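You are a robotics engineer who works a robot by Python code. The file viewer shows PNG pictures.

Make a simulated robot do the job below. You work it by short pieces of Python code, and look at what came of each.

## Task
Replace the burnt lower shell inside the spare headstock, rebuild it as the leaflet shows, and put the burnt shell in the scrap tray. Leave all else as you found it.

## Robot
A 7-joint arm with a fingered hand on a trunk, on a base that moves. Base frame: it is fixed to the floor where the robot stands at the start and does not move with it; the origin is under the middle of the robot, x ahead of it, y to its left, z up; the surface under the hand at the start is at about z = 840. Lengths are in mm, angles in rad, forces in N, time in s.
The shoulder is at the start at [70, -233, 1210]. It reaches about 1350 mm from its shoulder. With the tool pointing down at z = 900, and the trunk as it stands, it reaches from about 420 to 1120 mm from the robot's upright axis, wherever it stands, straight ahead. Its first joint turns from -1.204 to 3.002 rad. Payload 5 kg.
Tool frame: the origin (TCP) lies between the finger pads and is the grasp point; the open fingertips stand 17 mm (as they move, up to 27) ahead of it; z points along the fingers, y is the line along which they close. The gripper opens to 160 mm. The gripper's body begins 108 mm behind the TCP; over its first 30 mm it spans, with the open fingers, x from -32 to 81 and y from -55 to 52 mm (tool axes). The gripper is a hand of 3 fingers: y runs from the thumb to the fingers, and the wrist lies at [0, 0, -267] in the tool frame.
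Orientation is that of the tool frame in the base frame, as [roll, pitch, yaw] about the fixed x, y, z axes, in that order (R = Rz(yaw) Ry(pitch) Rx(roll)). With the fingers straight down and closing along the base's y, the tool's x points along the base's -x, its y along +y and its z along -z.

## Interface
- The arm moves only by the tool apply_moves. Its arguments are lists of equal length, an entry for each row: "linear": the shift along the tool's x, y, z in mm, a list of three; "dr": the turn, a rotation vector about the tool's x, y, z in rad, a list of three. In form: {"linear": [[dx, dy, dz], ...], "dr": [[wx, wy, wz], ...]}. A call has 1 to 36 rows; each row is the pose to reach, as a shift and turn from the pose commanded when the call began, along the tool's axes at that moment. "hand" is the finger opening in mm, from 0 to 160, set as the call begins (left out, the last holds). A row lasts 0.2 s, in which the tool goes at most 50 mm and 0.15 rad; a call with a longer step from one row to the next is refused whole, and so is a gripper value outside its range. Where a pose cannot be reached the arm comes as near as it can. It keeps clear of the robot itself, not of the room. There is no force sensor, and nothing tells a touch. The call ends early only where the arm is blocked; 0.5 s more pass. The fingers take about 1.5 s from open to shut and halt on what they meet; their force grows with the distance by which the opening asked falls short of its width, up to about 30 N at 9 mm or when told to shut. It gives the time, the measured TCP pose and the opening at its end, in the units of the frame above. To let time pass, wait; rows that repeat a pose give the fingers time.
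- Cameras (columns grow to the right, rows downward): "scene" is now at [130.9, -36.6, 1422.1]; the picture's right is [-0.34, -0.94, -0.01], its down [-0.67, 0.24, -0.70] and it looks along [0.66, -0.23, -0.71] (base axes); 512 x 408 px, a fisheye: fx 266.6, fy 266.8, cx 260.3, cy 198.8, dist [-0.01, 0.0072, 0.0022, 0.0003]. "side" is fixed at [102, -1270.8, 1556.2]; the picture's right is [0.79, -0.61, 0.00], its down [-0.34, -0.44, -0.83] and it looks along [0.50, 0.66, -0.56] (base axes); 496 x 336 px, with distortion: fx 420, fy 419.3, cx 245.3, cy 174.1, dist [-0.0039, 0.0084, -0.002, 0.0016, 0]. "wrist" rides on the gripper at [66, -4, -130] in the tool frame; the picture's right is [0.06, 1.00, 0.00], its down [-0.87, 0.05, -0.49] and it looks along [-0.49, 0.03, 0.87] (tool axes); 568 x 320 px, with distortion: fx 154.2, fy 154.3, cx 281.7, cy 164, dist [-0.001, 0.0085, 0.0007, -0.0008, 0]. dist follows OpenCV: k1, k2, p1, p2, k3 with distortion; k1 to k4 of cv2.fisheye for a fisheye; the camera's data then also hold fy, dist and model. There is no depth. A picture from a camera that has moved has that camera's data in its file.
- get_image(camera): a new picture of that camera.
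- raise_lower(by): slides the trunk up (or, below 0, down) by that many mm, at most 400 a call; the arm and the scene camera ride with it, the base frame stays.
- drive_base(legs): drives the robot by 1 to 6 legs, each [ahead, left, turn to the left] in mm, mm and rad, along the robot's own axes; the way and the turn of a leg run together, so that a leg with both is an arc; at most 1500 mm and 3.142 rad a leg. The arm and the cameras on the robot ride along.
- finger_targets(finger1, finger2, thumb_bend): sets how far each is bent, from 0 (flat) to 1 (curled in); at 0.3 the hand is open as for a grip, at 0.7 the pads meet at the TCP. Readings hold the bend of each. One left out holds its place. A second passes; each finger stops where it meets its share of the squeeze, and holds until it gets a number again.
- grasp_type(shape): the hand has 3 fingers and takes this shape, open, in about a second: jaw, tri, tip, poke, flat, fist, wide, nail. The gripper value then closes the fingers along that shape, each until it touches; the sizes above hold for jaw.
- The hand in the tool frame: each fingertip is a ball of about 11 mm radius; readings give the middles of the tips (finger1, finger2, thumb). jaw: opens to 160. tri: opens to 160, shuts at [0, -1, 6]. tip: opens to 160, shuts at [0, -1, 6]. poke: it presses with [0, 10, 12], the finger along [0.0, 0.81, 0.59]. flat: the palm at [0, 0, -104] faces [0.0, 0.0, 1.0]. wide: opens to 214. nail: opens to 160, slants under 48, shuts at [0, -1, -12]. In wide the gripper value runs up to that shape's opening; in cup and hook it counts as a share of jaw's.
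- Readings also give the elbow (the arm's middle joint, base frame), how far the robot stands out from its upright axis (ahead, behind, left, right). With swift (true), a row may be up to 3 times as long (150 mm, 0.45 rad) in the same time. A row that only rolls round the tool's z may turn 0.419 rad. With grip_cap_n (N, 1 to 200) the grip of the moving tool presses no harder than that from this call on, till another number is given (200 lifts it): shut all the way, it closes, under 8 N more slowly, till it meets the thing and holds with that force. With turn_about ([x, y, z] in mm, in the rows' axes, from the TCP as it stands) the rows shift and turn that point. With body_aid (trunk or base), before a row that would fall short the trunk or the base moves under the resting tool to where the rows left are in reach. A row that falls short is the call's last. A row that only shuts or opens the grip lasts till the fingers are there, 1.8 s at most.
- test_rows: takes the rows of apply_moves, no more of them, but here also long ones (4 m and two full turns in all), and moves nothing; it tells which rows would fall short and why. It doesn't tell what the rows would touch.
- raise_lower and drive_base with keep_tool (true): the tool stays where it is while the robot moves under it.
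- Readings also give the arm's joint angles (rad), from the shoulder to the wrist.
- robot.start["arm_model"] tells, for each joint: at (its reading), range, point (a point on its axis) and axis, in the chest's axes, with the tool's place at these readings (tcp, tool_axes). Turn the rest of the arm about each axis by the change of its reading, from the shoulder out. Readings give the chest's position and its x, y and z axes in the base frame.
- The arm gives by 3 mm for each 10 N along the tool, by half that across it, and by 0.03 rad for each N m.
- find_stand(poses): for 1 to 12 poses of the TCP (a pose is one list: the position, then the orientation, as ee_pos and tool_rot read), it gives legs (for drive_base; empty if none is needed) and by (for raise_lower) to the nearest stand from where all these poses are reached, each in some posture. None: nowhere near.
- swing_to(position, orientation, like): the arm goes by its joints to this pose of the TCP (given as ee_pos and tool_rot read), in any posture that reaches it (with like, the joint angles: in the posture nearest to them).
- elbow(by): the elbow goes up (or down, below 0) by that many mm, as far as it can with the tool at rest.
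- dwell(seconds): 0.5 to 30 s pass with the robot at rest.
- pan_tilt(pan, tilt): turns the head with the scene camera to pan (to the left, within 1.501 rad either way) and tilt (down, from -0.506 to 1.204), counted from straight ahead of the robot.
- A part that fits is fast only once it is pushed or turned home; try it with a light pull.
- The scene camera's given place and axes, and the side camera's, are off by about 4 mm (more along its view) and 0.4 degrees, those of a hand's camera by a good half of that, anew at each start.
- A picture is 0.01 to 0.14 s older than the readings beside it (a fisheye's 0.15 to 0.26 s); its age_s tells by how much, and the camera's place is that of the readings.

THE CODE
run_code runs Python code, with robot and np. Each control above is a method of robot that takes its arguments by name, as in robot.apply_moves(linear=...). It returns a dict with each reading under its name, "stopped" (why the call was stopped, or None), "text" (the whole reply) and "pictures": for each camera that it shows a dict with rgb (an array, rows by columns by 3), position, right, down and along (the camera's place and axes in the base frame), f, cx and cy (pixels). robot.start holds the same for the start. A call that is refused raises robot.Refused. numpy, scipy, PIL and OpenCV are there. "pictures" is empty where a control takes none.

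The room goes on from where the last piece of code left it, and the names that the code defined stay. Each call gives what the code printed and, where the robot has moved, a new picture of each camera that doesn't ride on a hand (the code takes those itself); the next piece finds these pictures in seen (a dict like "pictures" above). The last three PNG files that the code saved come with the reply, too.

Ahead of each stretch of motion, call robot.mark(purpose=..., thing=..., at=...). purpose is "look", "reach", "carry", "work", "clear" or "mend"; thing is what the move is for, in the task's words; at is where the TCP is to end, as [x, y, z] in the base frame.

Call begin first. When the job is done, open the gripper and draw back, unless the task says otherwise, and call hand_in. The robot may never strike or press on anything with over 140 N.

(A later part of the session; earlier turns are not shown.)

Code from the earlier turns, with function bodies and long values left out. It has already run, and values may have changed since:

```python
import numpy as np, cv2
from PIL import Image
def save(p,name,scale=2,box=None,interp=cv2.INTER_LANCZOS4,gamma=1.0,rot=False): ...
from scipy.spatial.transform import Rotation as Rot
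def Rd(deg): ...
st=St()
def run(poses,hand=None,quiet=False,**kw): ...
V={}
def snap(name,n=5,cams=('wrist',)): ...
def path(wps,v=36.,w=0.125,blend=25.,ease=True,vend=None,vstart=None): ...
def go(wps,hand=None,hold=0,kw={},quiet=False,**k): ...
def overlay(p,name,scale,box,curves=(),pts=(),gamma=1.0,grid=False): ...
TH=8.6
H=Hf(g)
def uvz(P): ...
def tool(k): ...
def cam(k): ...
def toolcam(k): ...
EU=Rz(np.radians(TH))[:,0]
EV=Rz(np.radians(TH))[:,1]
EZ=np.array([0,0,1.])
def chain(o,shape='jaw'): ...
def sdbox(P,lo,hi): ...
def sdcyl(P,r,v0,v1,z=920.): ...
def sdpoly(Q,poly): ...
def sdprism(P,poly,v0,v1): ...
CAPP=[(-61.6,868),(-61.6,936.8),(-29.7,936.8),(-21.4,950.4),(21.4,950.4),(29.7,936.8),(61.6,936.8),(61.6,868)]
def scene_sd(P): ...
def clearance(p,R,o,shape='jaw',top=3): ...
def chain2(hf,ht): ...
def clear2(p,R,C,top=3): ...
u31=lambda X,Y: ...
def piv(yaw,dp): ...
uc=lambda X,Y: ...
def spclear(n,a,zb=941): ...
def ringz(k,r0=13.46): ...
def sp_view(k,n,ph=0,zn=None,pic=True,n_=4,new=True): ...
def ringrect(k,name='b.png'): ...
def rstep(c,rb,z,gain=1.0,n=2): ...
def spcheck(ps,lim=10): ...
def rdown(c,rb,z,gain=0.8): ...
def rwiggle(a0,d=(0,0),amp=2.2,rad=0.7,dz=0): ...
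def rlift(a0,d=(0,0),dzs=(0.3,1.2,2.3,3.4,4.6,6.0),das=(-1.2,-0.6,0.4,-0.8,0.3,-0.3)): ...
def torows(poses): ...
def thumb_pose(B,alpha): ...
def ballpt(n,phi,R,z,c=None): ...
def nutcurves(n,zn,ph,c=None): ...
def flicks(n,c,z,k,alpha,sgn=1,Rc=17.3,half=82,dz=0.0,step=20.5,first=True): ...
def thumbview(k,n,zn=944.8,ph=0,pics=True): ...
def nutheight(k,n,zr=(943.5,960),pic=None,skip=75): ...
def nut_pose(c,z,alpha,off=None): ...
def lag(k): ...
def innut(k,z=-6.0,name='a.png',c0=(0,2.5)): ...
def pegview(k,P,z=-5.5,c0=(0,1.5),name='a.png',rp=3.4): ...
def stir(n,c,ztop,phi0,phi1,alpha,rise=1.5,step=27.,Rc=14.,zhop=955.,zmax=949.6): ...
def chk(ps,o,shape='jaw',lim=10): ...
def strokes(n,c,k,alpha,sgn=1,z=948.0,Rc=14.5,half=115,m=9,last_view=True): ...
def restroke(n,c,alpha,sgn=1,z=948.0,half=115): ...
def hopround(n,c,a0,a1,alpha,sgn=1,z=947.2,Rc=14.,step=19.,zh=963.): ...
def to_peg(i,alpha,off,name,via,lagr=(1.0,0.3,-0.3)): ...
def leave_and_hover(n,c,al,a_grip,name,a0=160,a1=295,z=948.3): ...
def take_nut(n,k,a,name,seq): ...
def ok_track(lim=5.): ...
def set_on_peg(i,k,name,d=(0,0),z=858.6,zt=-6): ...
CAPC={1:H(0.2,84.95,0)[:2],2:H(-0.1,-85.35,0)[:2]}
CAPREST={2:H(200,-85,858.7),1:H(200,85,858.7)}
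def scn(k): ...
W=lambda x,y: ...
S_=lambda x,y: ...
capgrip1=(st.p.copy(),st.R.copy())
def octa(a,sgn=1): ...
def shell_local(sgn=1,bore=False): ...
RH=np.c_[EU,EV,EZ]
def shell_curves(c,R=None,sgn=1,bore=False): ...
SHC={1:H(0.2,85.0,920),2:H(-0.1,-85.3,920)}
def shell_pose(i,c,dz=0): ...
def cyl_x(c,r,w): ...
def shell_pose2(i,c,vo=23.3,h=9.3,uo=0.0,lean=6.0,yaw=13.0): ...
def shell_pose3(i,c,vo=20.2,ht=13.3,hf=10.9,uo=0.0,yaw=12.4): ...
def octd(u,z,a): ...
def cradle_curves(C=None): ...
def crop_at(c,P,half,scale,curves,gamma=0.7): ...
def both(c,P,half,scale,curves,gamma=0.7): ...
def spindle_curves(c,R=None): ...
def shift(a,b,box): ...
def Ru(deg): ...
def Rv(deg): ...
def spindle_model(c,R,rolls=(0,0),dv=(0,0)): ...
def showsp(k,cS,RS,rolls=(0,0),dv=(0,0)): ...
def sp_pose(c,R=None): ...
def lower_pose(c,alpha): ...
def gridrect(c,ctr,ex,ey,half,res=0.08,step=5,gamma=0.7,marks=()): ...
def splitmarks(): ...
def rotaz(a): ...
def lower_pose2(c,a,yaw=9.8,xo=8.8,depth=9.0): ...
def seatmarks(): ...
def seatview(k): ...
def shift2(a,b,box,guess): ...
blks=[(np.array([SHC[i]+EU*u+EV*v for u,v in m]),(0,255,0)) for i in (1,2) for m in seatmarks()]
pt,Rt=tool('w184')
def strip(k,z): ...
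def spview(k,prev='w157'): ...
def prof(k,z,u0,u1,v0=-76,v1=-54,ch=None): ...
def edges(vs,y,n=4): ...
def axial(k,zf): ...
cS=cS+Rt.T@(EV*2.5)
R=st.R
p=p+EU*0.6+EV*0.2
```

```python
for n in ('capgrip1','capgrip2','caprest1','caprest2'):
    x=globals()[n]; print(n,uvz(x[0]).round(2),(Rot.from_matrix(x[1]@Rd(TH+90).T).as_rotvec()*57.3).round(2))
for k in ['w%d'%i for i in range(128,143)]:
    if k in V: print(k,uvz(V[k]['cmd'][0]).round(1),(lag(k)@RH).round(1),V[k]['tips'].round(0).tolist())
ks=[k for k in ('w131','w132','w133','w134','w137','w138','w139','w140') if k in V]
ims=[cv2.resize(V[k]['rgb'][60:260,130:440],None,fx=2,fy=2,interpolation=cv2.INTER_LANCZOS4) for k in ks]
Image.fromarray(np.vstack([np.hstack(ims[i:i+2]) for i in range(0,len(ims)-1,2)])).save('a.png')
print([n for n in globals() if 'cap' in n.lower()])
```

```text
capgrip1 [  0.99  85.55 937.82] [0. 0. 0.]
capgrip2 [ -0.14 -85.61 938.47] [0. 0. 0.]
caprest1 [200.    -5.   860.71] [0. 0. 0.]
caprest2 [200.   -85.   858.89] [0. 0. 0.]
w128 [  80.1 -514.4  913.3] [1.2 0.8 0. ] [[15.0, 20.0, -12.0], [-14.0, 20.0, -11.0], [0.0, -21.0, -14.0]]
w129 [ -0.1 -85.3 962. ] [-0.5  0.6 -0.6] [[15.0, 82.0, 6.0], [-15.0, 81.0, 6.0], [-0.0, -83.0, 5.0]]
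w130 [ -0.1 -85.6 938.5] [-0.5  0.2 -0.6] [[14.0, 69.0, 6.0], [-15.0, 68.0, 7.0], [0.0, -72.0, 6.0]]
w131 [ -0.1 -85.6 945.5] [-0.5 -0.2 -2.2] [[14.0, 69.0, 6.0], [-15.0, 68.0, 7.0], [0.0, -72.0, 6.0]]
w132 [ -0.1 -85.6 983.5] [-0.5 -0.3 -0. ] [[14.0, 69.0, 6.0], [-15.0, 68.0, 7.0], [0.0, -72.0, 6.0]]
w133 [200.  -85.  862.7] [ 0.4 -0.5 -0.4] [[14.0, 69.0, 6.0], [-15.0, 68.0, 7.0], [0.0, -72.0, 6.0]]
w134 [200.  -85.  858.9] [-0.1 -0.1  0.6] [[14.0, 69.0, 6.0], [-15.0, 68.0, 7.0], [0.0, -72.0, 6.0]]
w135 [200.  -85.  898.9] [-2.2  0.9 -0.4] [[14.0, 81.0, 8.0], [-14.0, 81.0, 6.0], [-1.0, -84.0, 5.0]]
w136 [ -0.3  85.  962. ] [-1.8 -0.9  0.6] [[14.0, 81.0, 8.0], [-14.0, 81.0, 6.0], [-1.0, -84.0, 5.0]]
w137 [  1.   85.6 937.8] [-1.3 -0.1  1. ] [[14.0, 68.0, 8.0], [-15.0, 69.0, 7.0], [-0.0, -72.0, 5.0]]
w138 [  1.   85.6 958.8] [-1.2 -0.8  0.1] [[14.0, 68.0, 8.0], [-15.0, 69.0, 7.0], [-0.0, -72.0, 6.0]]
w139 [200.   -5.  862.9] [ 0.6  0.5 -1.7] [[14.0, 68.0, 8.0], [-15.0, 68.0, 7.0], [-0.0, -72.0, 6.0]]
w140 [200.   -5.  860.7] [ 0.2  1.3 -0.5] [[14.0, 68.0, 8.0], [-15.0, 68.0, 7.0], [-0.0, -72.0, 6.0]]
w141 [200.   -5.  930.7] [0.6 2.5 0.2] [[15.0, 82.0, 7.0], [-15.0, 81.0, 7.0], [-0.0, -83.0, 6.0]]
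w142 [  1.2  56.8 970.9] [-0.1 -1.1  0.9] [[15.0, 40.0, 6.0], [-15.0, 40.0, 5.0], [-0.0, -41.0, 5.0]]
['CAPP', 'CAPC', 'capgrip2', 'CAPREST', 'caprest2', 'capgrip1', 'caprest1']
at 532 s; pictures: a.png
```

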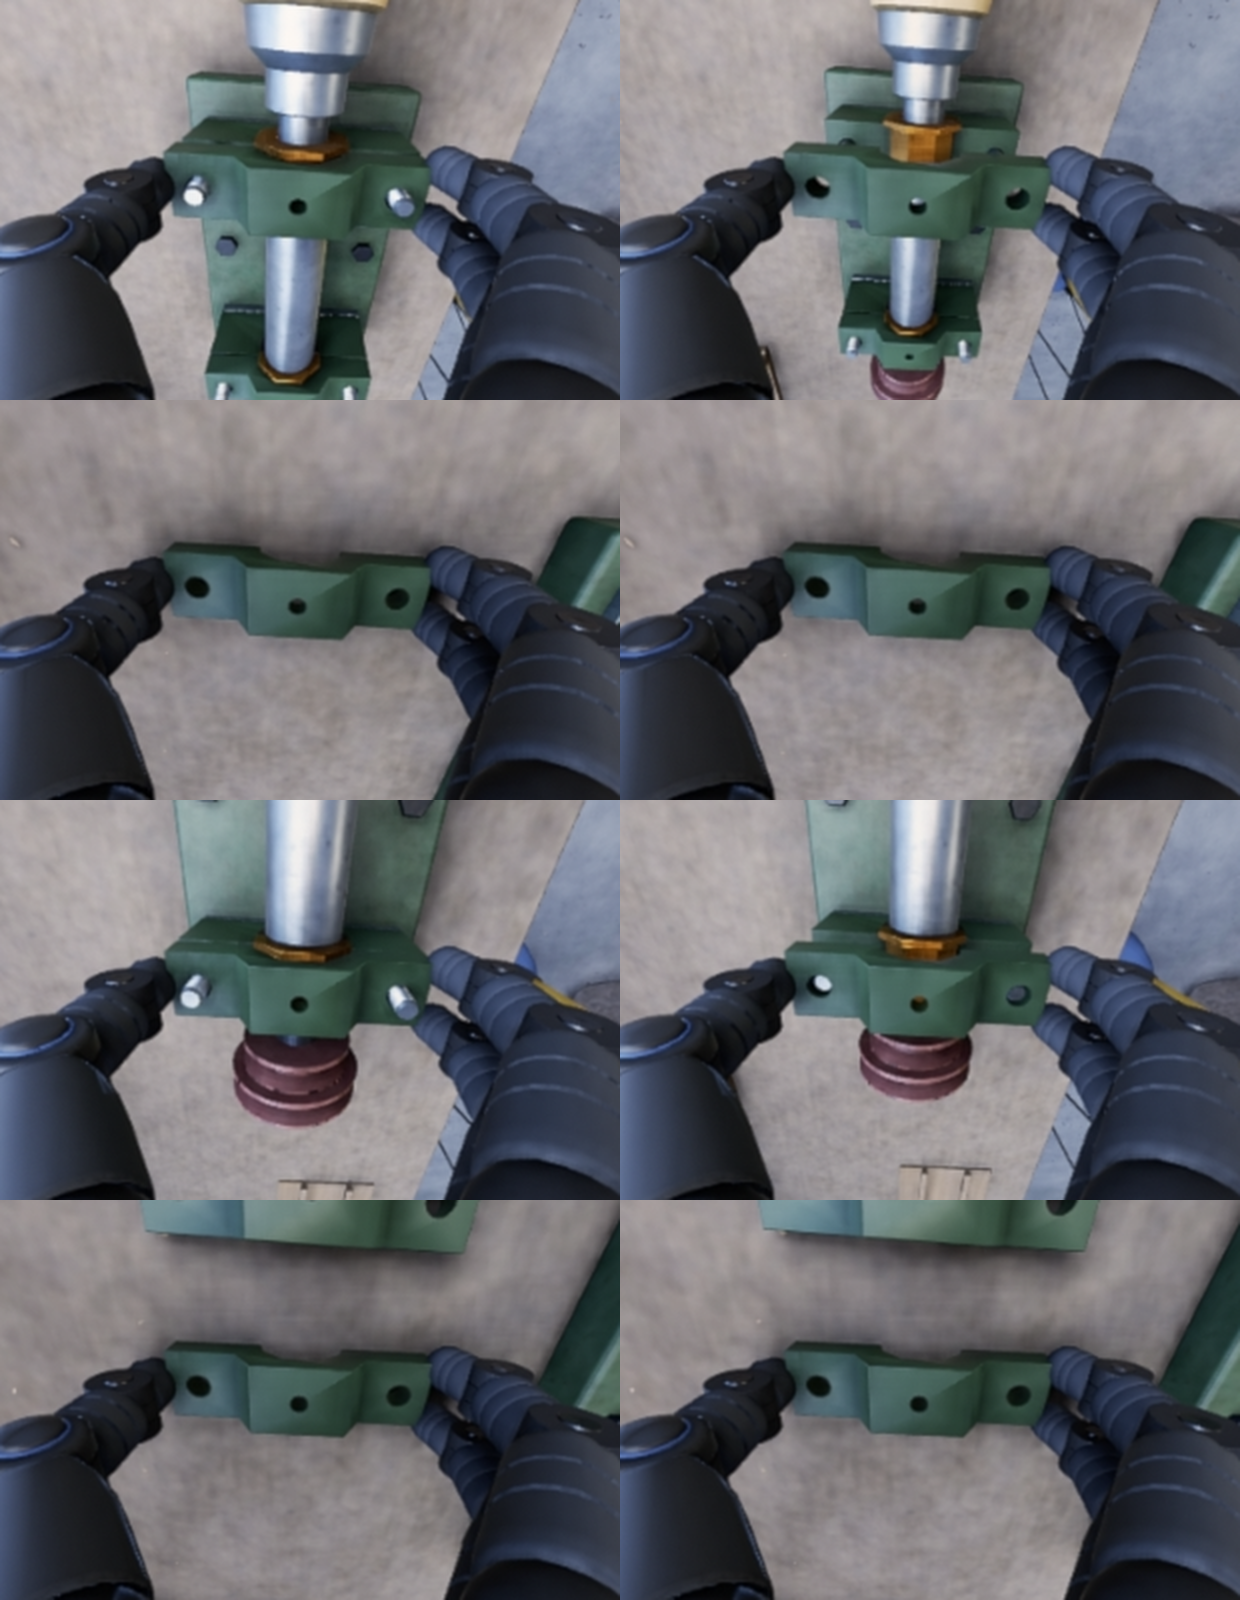

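```python
print(CAPP,CAPC,CAPREST)
Rg=Rd(TH+90); pg=H(200.3,-3.9,859.3)
robot.mark(purpose="reach",thing="rear cap",at=list(pg))
ps=path([(H(30,-1,985),Rg),(H(185,-4,960),Rg),(pg+EZ*60,Rg),(pg+EZ*22,Rg)],v=38,blend=35,vstart=[0.3,0.7]); print(len(ps))
r=run(ps,hand=142)
snap('w189',6); print(lag('w189'))
def capmarks():
    t=np.linspace(0,2*np.pi,40)
    return [np.c_[s*48+6*np.cos(t),6*np.sin(t)] for s in (1,-1)]+[np.array([(30,17),(61.6,17),(61.6,-17),(30,-17)])*[s,1] for s in (1,-1)]
Image.fromarray(np.vstack([gridrect(cam('w189'),H(200,-4,857.4),EU,EV,(70,24),res=0.1,marks=capmarks(),gamma=0.6),gridrect(cam('w189'),H(200,-85,857.4),EU,EV,(70,24),res=0.1,marks=capmarks(),gamma=0.6),gridrect(cam('w137'),H(0.2,85,937),EU,EV,(70,24),res=0.1,marks=capmarks(),gamma=0.6)])).save('a.png')
```

```text
[(-61.6, 868), (-61.6, 936.8), (-29.7, 936.8), (-21.4, 950.4), (21.4, 950.4), (29.7, 936.8), (61.6, 936.8), (61.6, 868)] {1: array([ 479.82, -371.15]), 2: array([ 504.64, -539.63])} {2: array([ 702.5 , -509.77,  858.7 ]), 1: array([ 690.7 , -430.65,  859.4 ])}
10
t 534.6 stop None pos [ 691.7 -427.7  880. ] psi 98.35 err [ 0.86  1.82 -1.3 ] rot mrad [-1.5  3.4 -2.2] open 142.1 tips [[14.7, 81.5, 6.5], [-15.2, 81.5, 6.8], [0.2, -82.5, 4.7]] q [ 1.52  0.77 -2.06  1.52 -1.05 -0.01 -0.96]
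[ 0.24  0.95 -0.97]
at 535 s; pictures: scene, side, a.png
```

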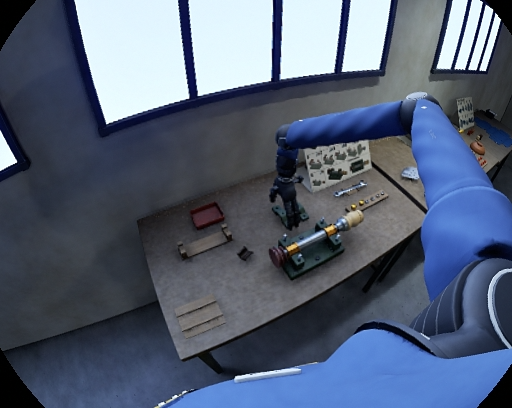

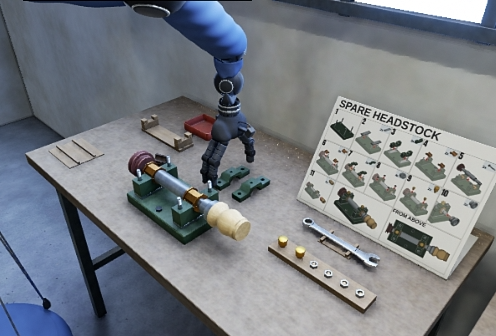

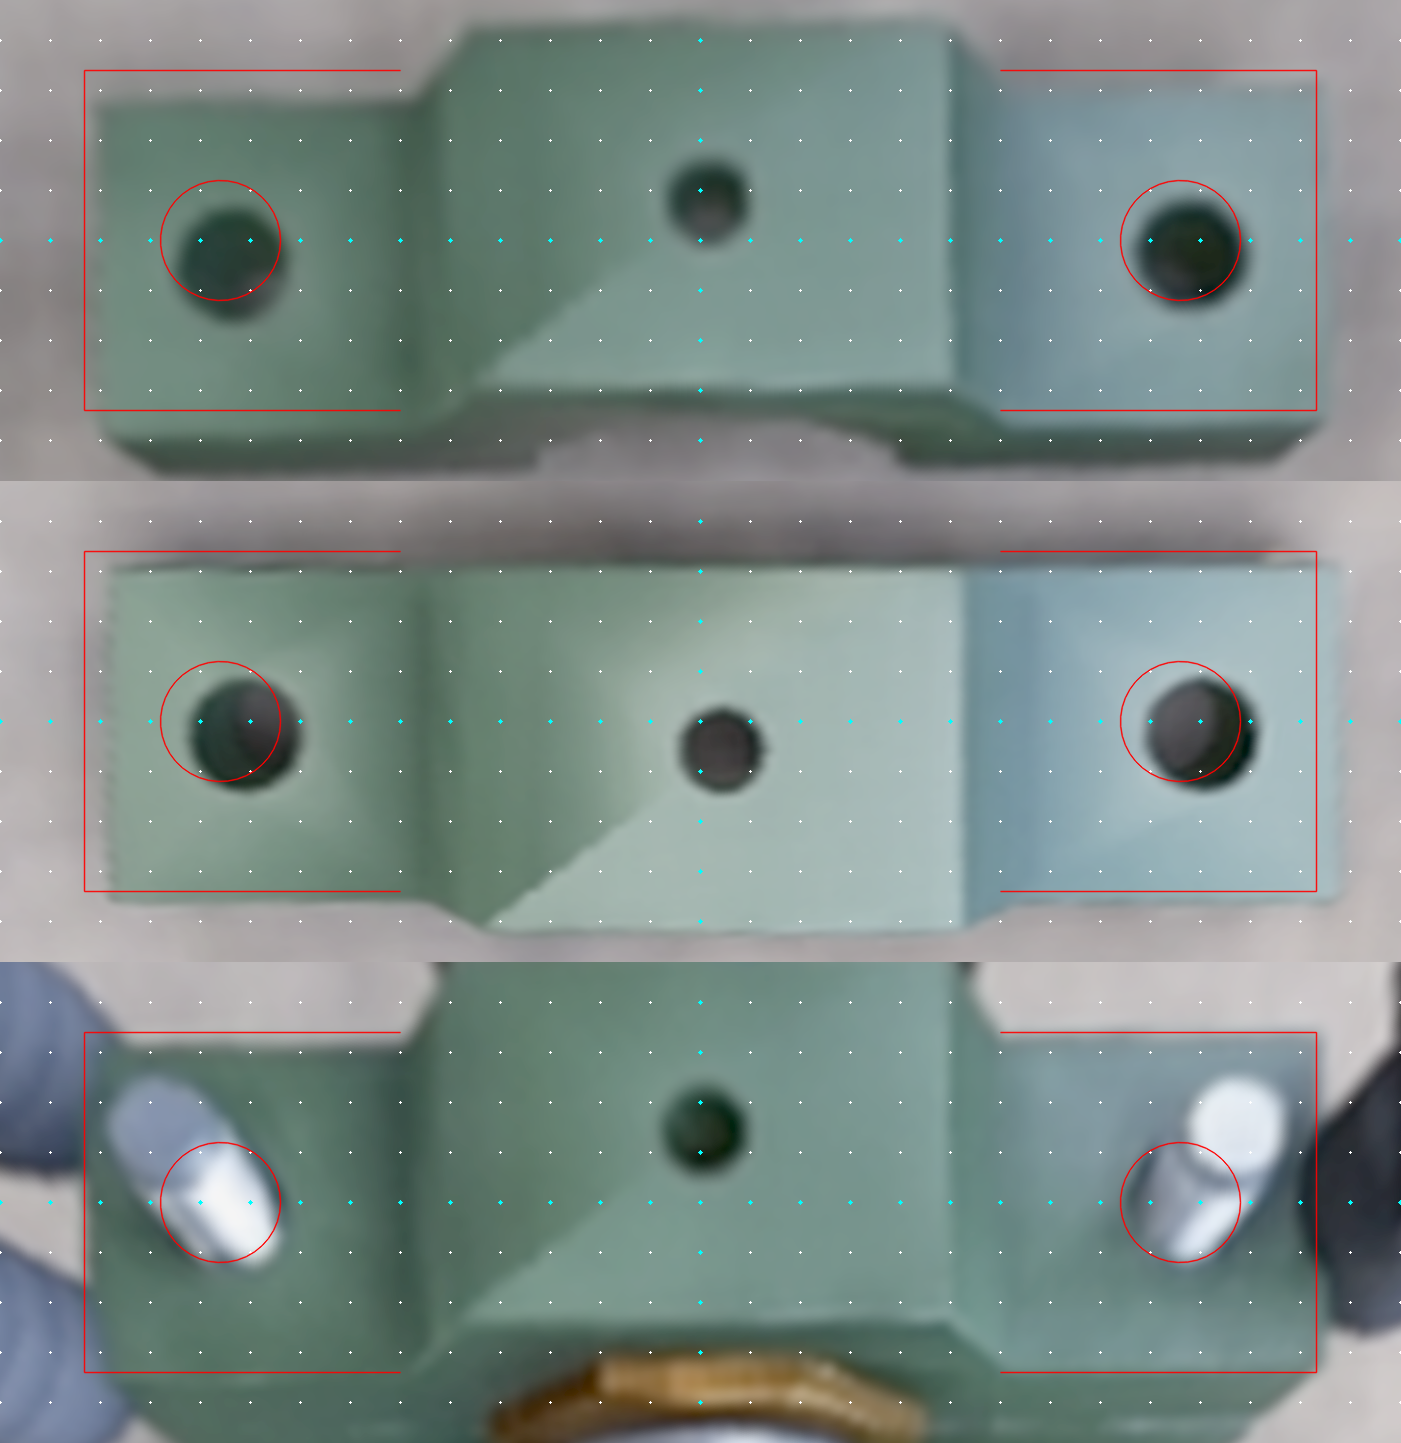

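```python
CAPB={1:(H(201.2,-6.0,857.4),0.6),2:(H(202.4,-86.4,857.4),0.1)}
Rg=Rd(TH+90+0.5); pg=np.r_[CAPB[1][0][:2],859.6]-EU*0.8-lag('w189')*[0.5,0.5,0]
r=go([(pg+EZ*12,Rg),(pg,Rg)],v=9,blend=5,quiet=True)
r=run([(pg,Rg)],hand=100,grip_cap_n=30)
snap('w190',4); print(lag('w190'))
robot.mark(purpose="carry",thing="rear cap",at=list(capgrip1[0]))
r=go([(pg+EZ*25,Rg)],v=10,vstart=[0.2,0.5],vend=[0.7])
snap('w191',6); print(lag('w191'))
def captool(k,z=2.2): return gridrect(toolcam(k),[0,0,z],[0,-1,0],[-1,0,0],(70,24),res=0.1,marks=capmarks(),gamma=0.6)
Image.fromarray(np.vstack([captool('w190'),captool('w191'),captool('w138',1.8)])).save('a.png')
```

```text
t 537.9 stop None pos [ 690.6 -432.3  859.2] psi 98.76 err [-0.53 -0.25 -0.4 ] rot mrad [ 1.3  4.8 -3.9] open 115.1 tips [[16.0, 66.2, 5.5], [-14.9, 66.0, 6.8], [0.1, -74.2, 5.1]] q [ 1.5   0.76 -2.08  1.49 -1.02 -0.01 -0.98]
[-0.37 -0.19 -0.34]
t 539.3 stop None pos [ 691.7 -433.   884.7] psi 98.75 err [ 0.57 -0.95  0.1 ] rot mrad [-0.7  4.5 -3.9] open 114.1 tips [[16.0, 66.2, 5.5], [-14.9, 66.0, 6.8], [0.1, -74.2, 5.1]] q [ 1.53  0.77 -2.06  1.52 -1.05 -0.01 -0.97]
[ 0.32 -0.72 -0.03]
at 539 s; pictures: scene, side, a.png
```

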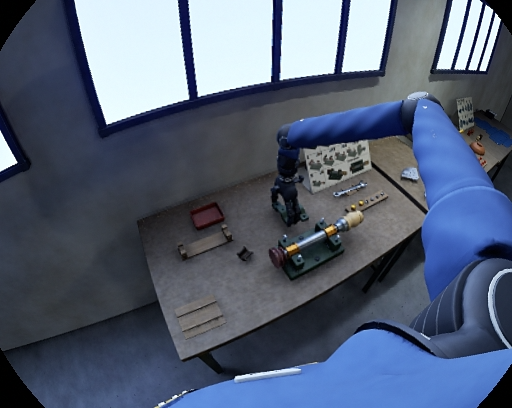

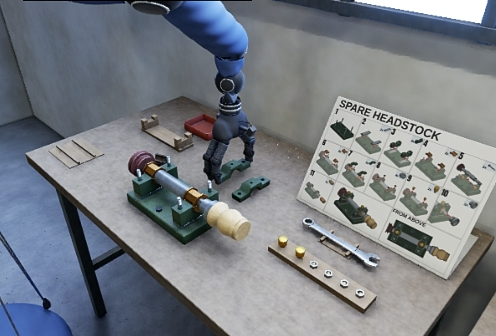

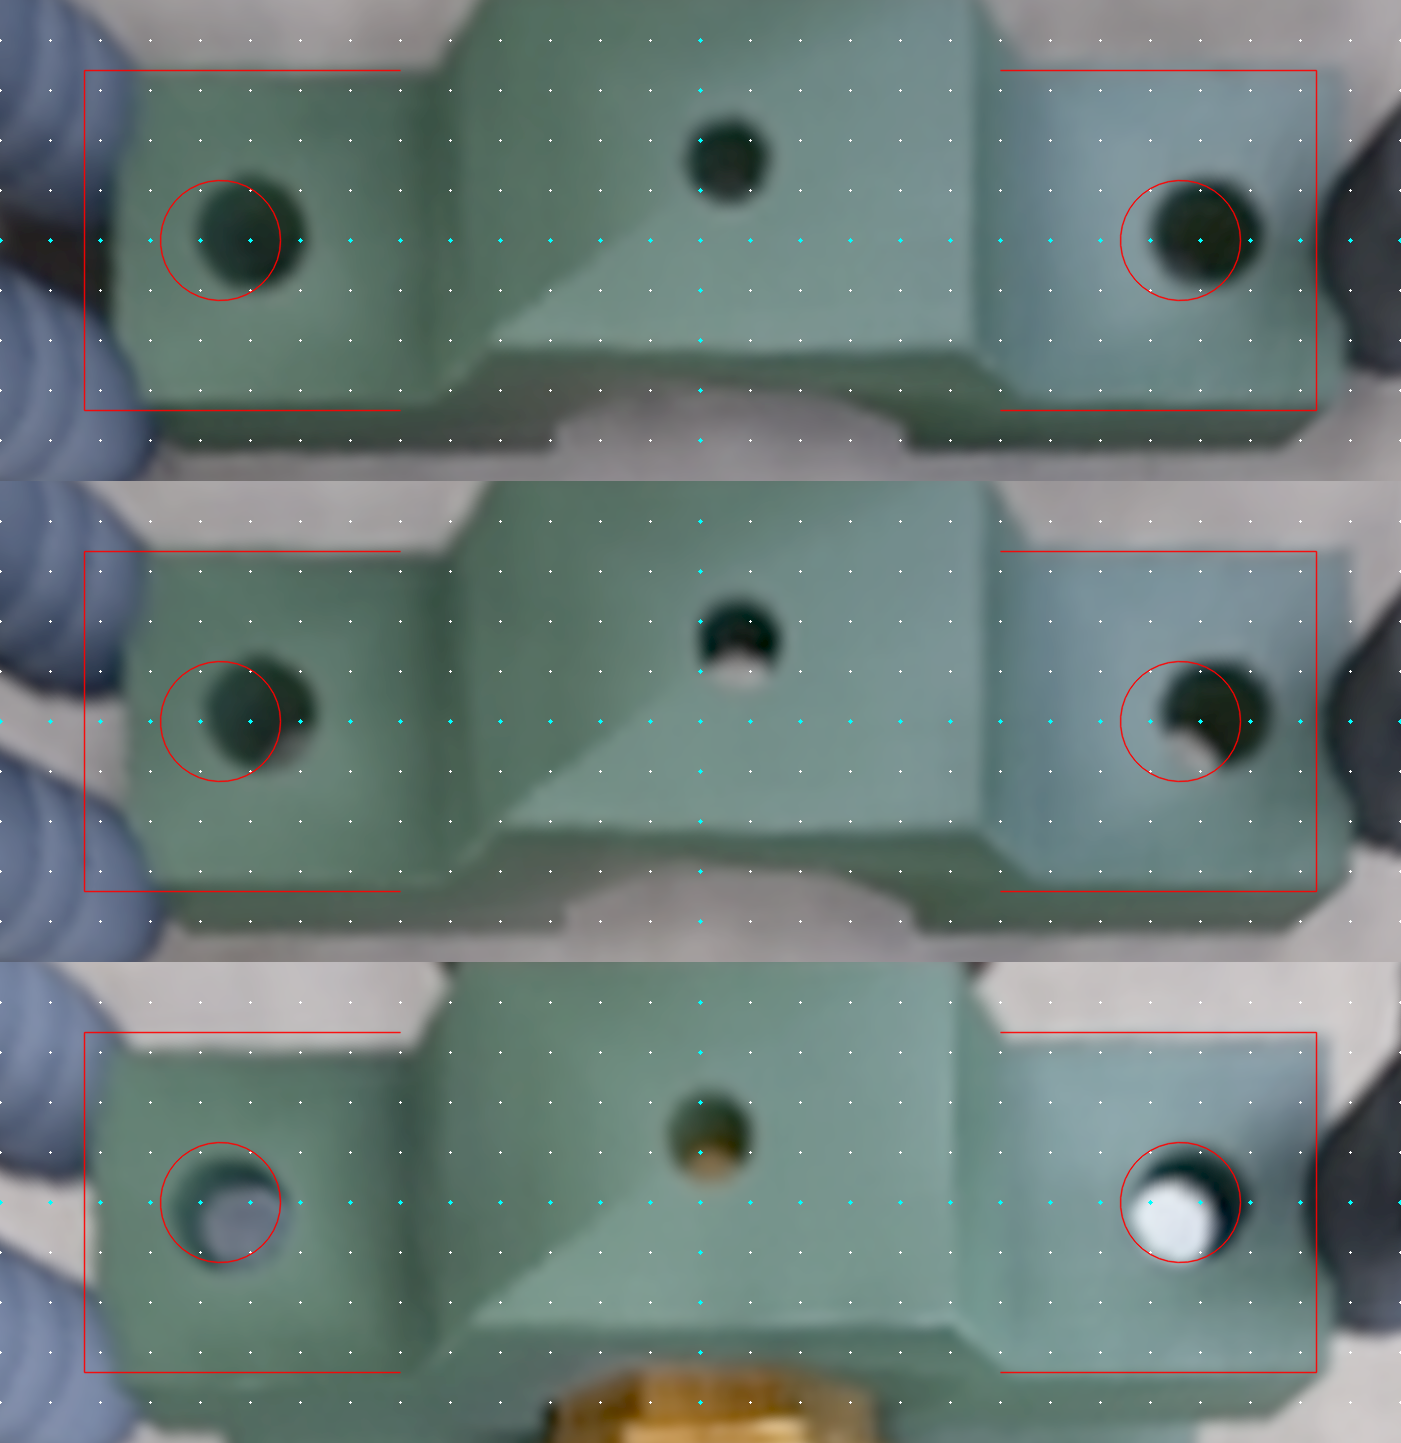

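```python
cC=np.array([-1.0,-3.85,2.7]); yawC=0.2
Rg=Rd(TH+90+yawC); home=np.r_[SHC[1][:2],936.8]; pg=home-Rg@cC
ps=path([(H(190,0,975),Rg),(pg+EZ*56+EU*15-EV*6,Rg),(pg+EZ*34.5,Rg)],v=34,blend=35,vstart=[0.3,0.7],vend=[0.7,0.45,0.28,0.15,0.06]); print(len(ps),[uvz(p).round(0).tolist() for p,R in ps])
```

```text
14 [[199.0, -6.0, 894.0], [197.0, -4.0, 916.0], [193.0, -2.0, 947.0], [178.0, 5.0, 972.0], [150.0, 17.0, 980.0], [122.0, 30.0, 983.0], [93.0, 42.0, 986.0], [65.0, 55.0, 989.0], [36.0, 67.0, 993.0], [16.0, 76.0, 994.0], [6.0, 81.0, 986.0], [1.0, 83.0, 979.0], [-2.0, 84.0, 976.0], [-3.0, 84.0, 974.0]]
at 539 s; pictures: none, as the robot has not moved
```

```python
r=run(ps)
def capview(k,i):
    snap(k,8); print('lag',(lag(k)@RH).round(2))
    pt,Rt=tool(k); cc=pt+Rt@cC; print('cap-seat',((cc-np.r_[SHC[i][:2],936.8])@RH).round(2))
    t=np.linspace(0,2*np.pi,40); sm=[np.c_[s*48+5*np.cos(t),5*np.sin(t)] for s in (1,-1)]
    A=gridrect(cam(k),SHC[i]-EV*12,EU,EV,(70,17),res=0.1,marks=[m+[0,12] for m in seatmarks()+sm],gamma=0.6)
    B=gridrect(cam(k),np.r_[SHC[i][:2],cc[2]],EU,EV,(70,24),res=0.1,marks=capmarks(),gamma=0.6)
    C=gridrect(cam(k),np.r_[SHC[i][:2],951.3],EU,EV,(70,12),res=0.1,marks=sm,gamma=0.6)
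    Image.fromarray(np.vstack([B,A,C])).save('a.png'); save(V[k],'b.png',3,box=(130,0,440,270))
capview('w192',1)
```

```text
t 542.4 stop None pos [ 476.4 -374.   973.5] psi 98.75 err [-0.36 -1.42 -0.5 ] rot mrad [-0.7  4.5  1.3] open 113.4 tips [[16.0, 66.2, 5.5], [-14.9, 66.0, 6.8], [0.1, -74.2, 5.1]] q [ 1.64  0.96 -2.07  2.14 -1.18 -0.2  -0.6 ]
lag [-0.45 -1.57 -1.03]
cap-seat [-0.47 -1.56 33.45]
at 542 s; pictures: scene, side, a.png, b.png
```

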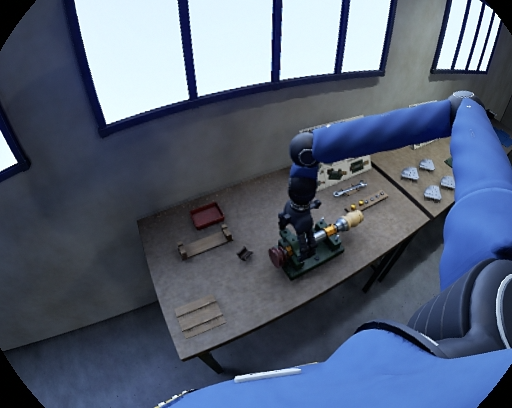

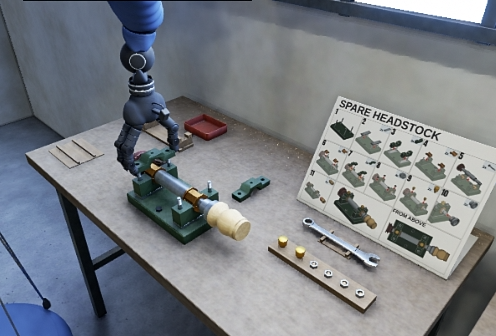

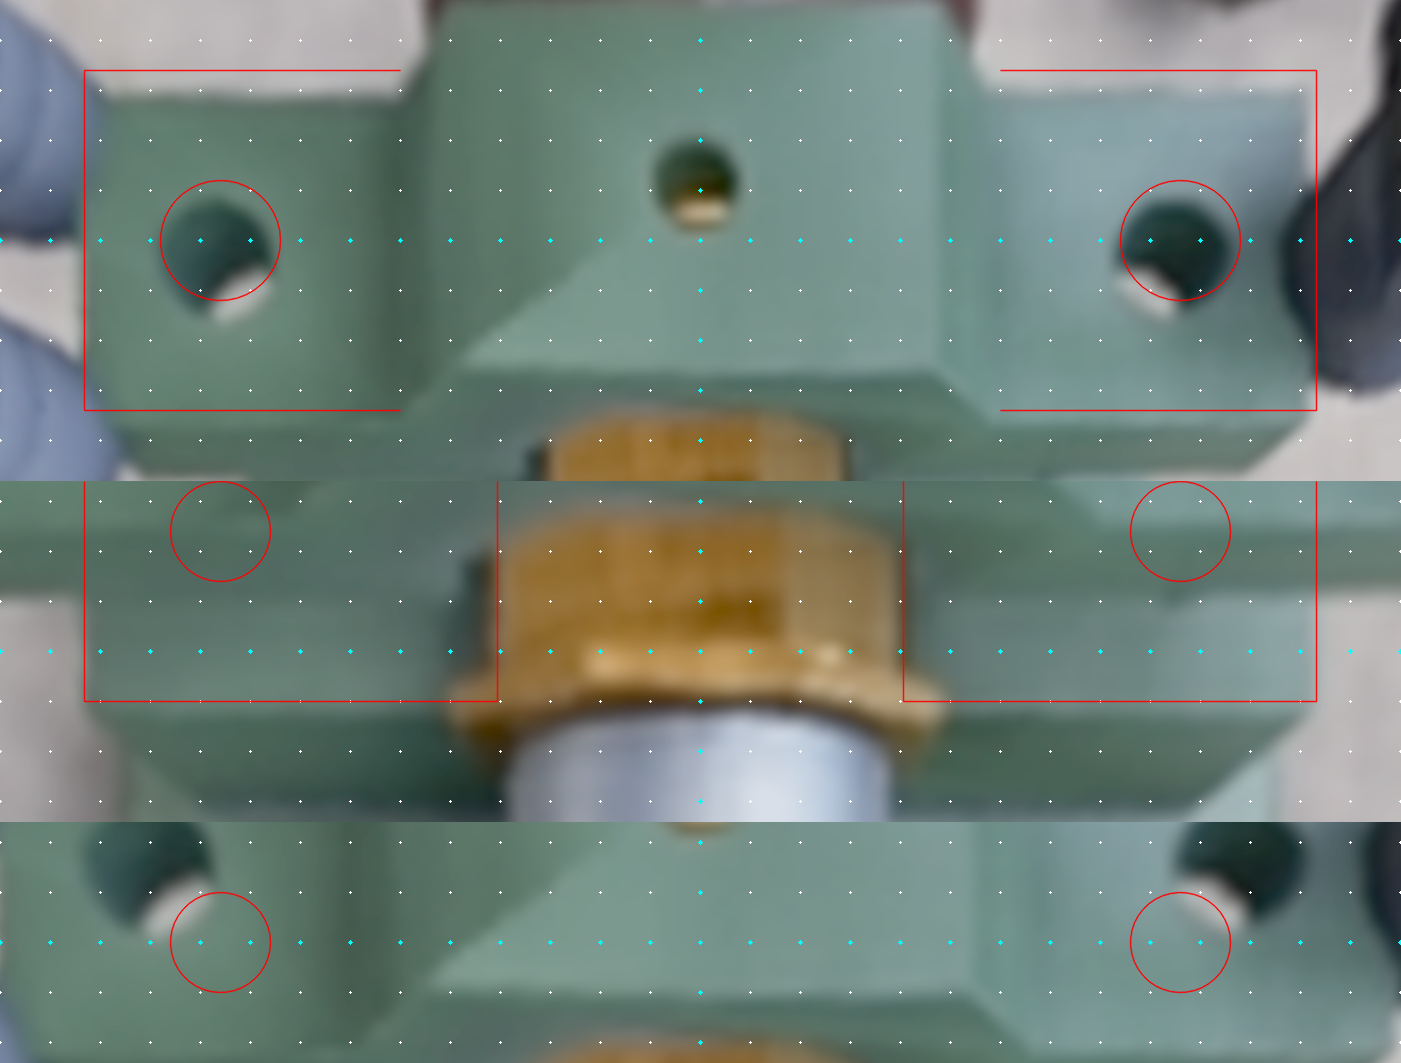

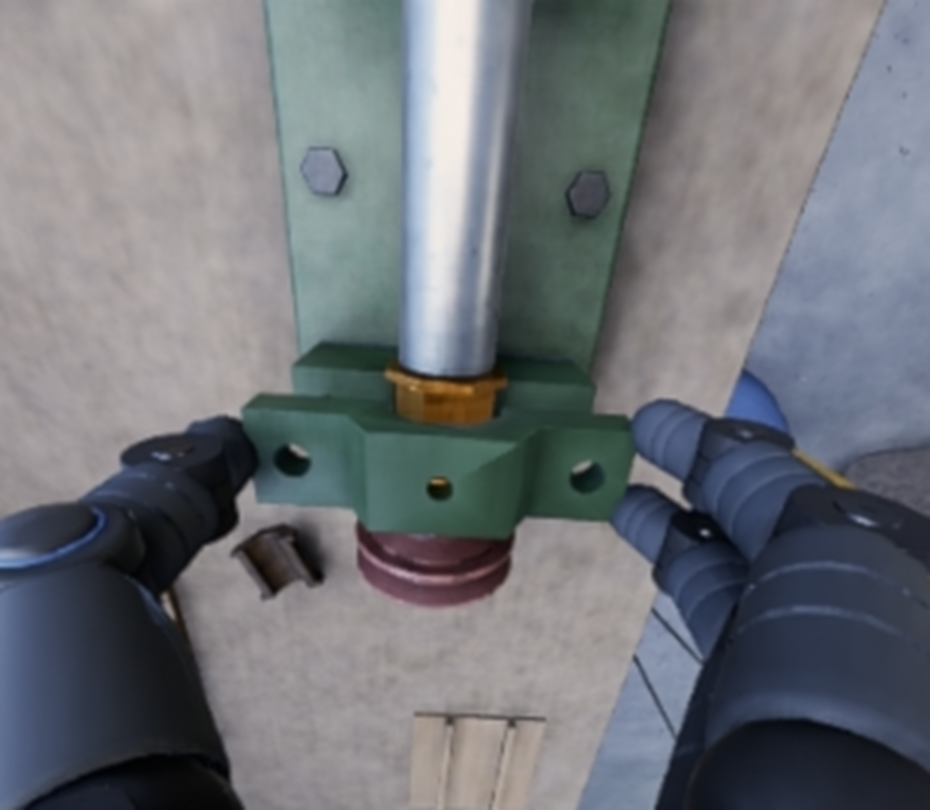

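```python
pg=pg+EU*0.3
r=run([(pg+EZ*d,Rg) for d in (33.5,32.3,31,29.5,28,27)])
capview('w193',1)
```

```text
t 543.8 stop None pos [ 477.4 -371.8  966.8] psi 98.75 err [0.35 0.73 0.3 ] rot mrad [-0.8  5.5  1.3] open 113.4 tips [[16.0, 66.2, 5.5], [-14.9, 66.0, 6.8], [0.1, -74.2, 5.1]] q [ 1.63  0.96 -2.07  2.13 -1.17 -0.21 -0.61]
lag [ 0.72  0.27 -0.19]
cap-seat [ 1.01  0.28 26.79]
at 544 s; pictures: scene, side, a.png, b.png
```

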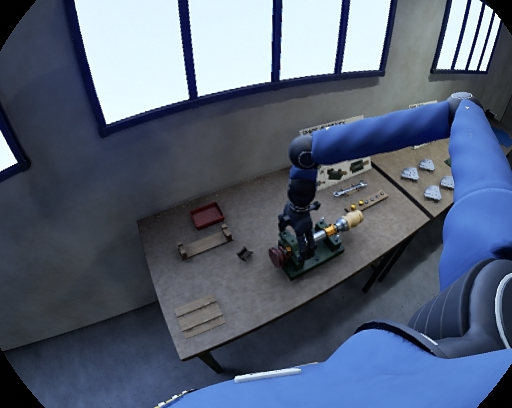

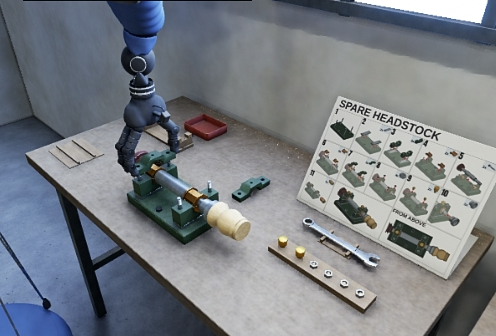

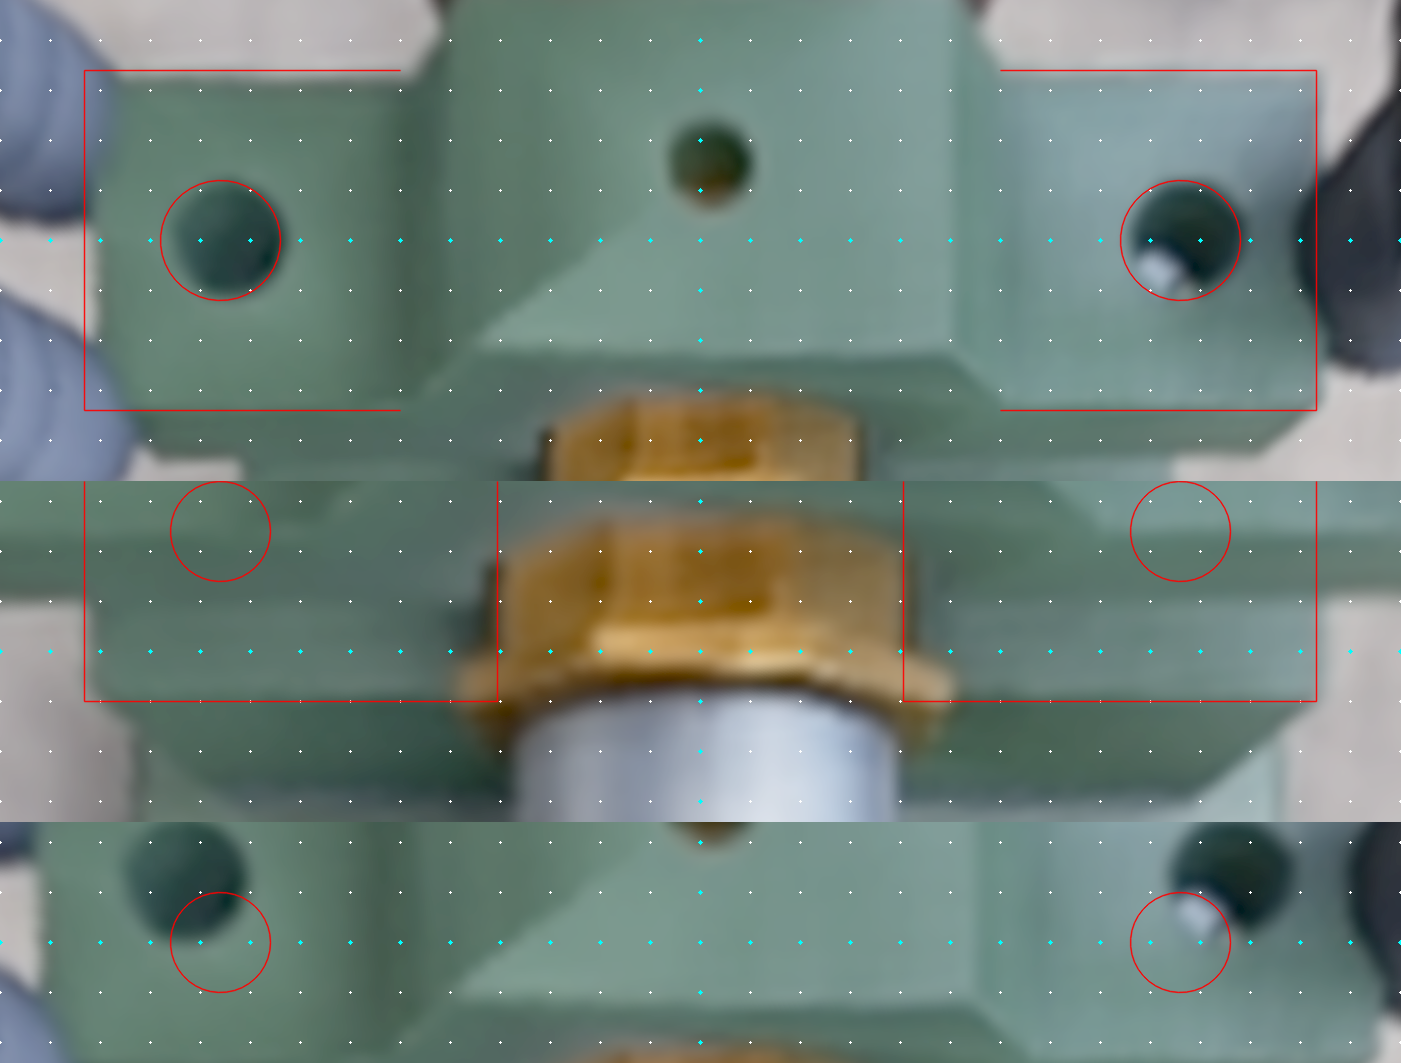

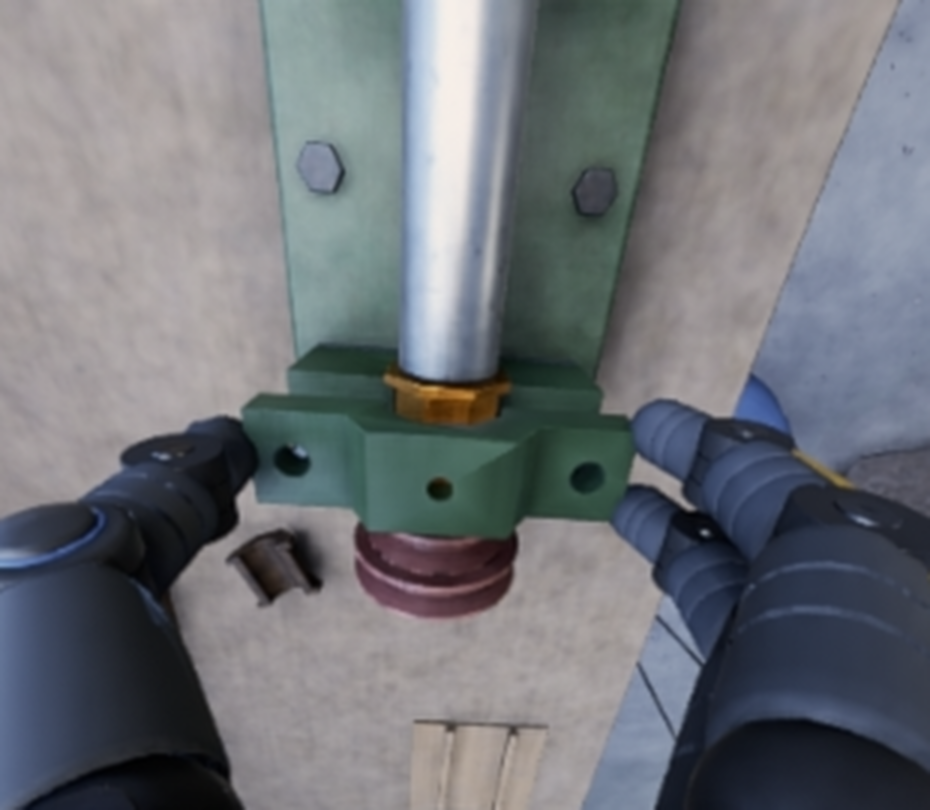

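```python
r=run([(pg+EZ*d,Rg) for d in (25,21,17,14,11.5,9,7.5)])
if r['ee_pos'][2]-st.p[2]<1.8:
    r=run([(pg+EZ*d,Rg) for d in (6,3.5,1,-1,-2)])
capview('w194',1)
save(V['w194'],'b.png',4,box=(180,90,390,240),gamma=0.7); save(V['w137'],'c.png',4,box=(180,90,390,240),gamma=0.7)
```

```text
t 545.6 stop None pos [ 476.7 -372.2  946.8] psi 98.75 err [-0.35  0.33 -0.2 ] rot mrad [-0.8  5.5  1.3] open 113.4 tips [[16.0, 66.2, 5.5], [-14.9, 66.0, 6.8], [-0.8, -73.6, 5.5]] q [ 1.6   0.95 -2.07  2.11 -1.15 -0.23 -0.62]
t 546.7 stop None pos [ 478.4 -371.8  940.7] psi 98.75 err [1.35 0.73 3.2 ] rot mrad [-0.7  4.5  1.3] open 113.3 tips [[16.0, 66.2, 5.5], [-14.9, 66.0, 6.8], [-0.8, -73.6, 5.5]] q [ 1.58  0.95 -2.08  2.1  -1.14 -0.24 -0.63]
lag [ 0.7  -0.24  2.25]
cap-seat [ 0.99 -0.23  0.24]
at 547 s; pictures: scene, side, a.png, b.png, c.png
```

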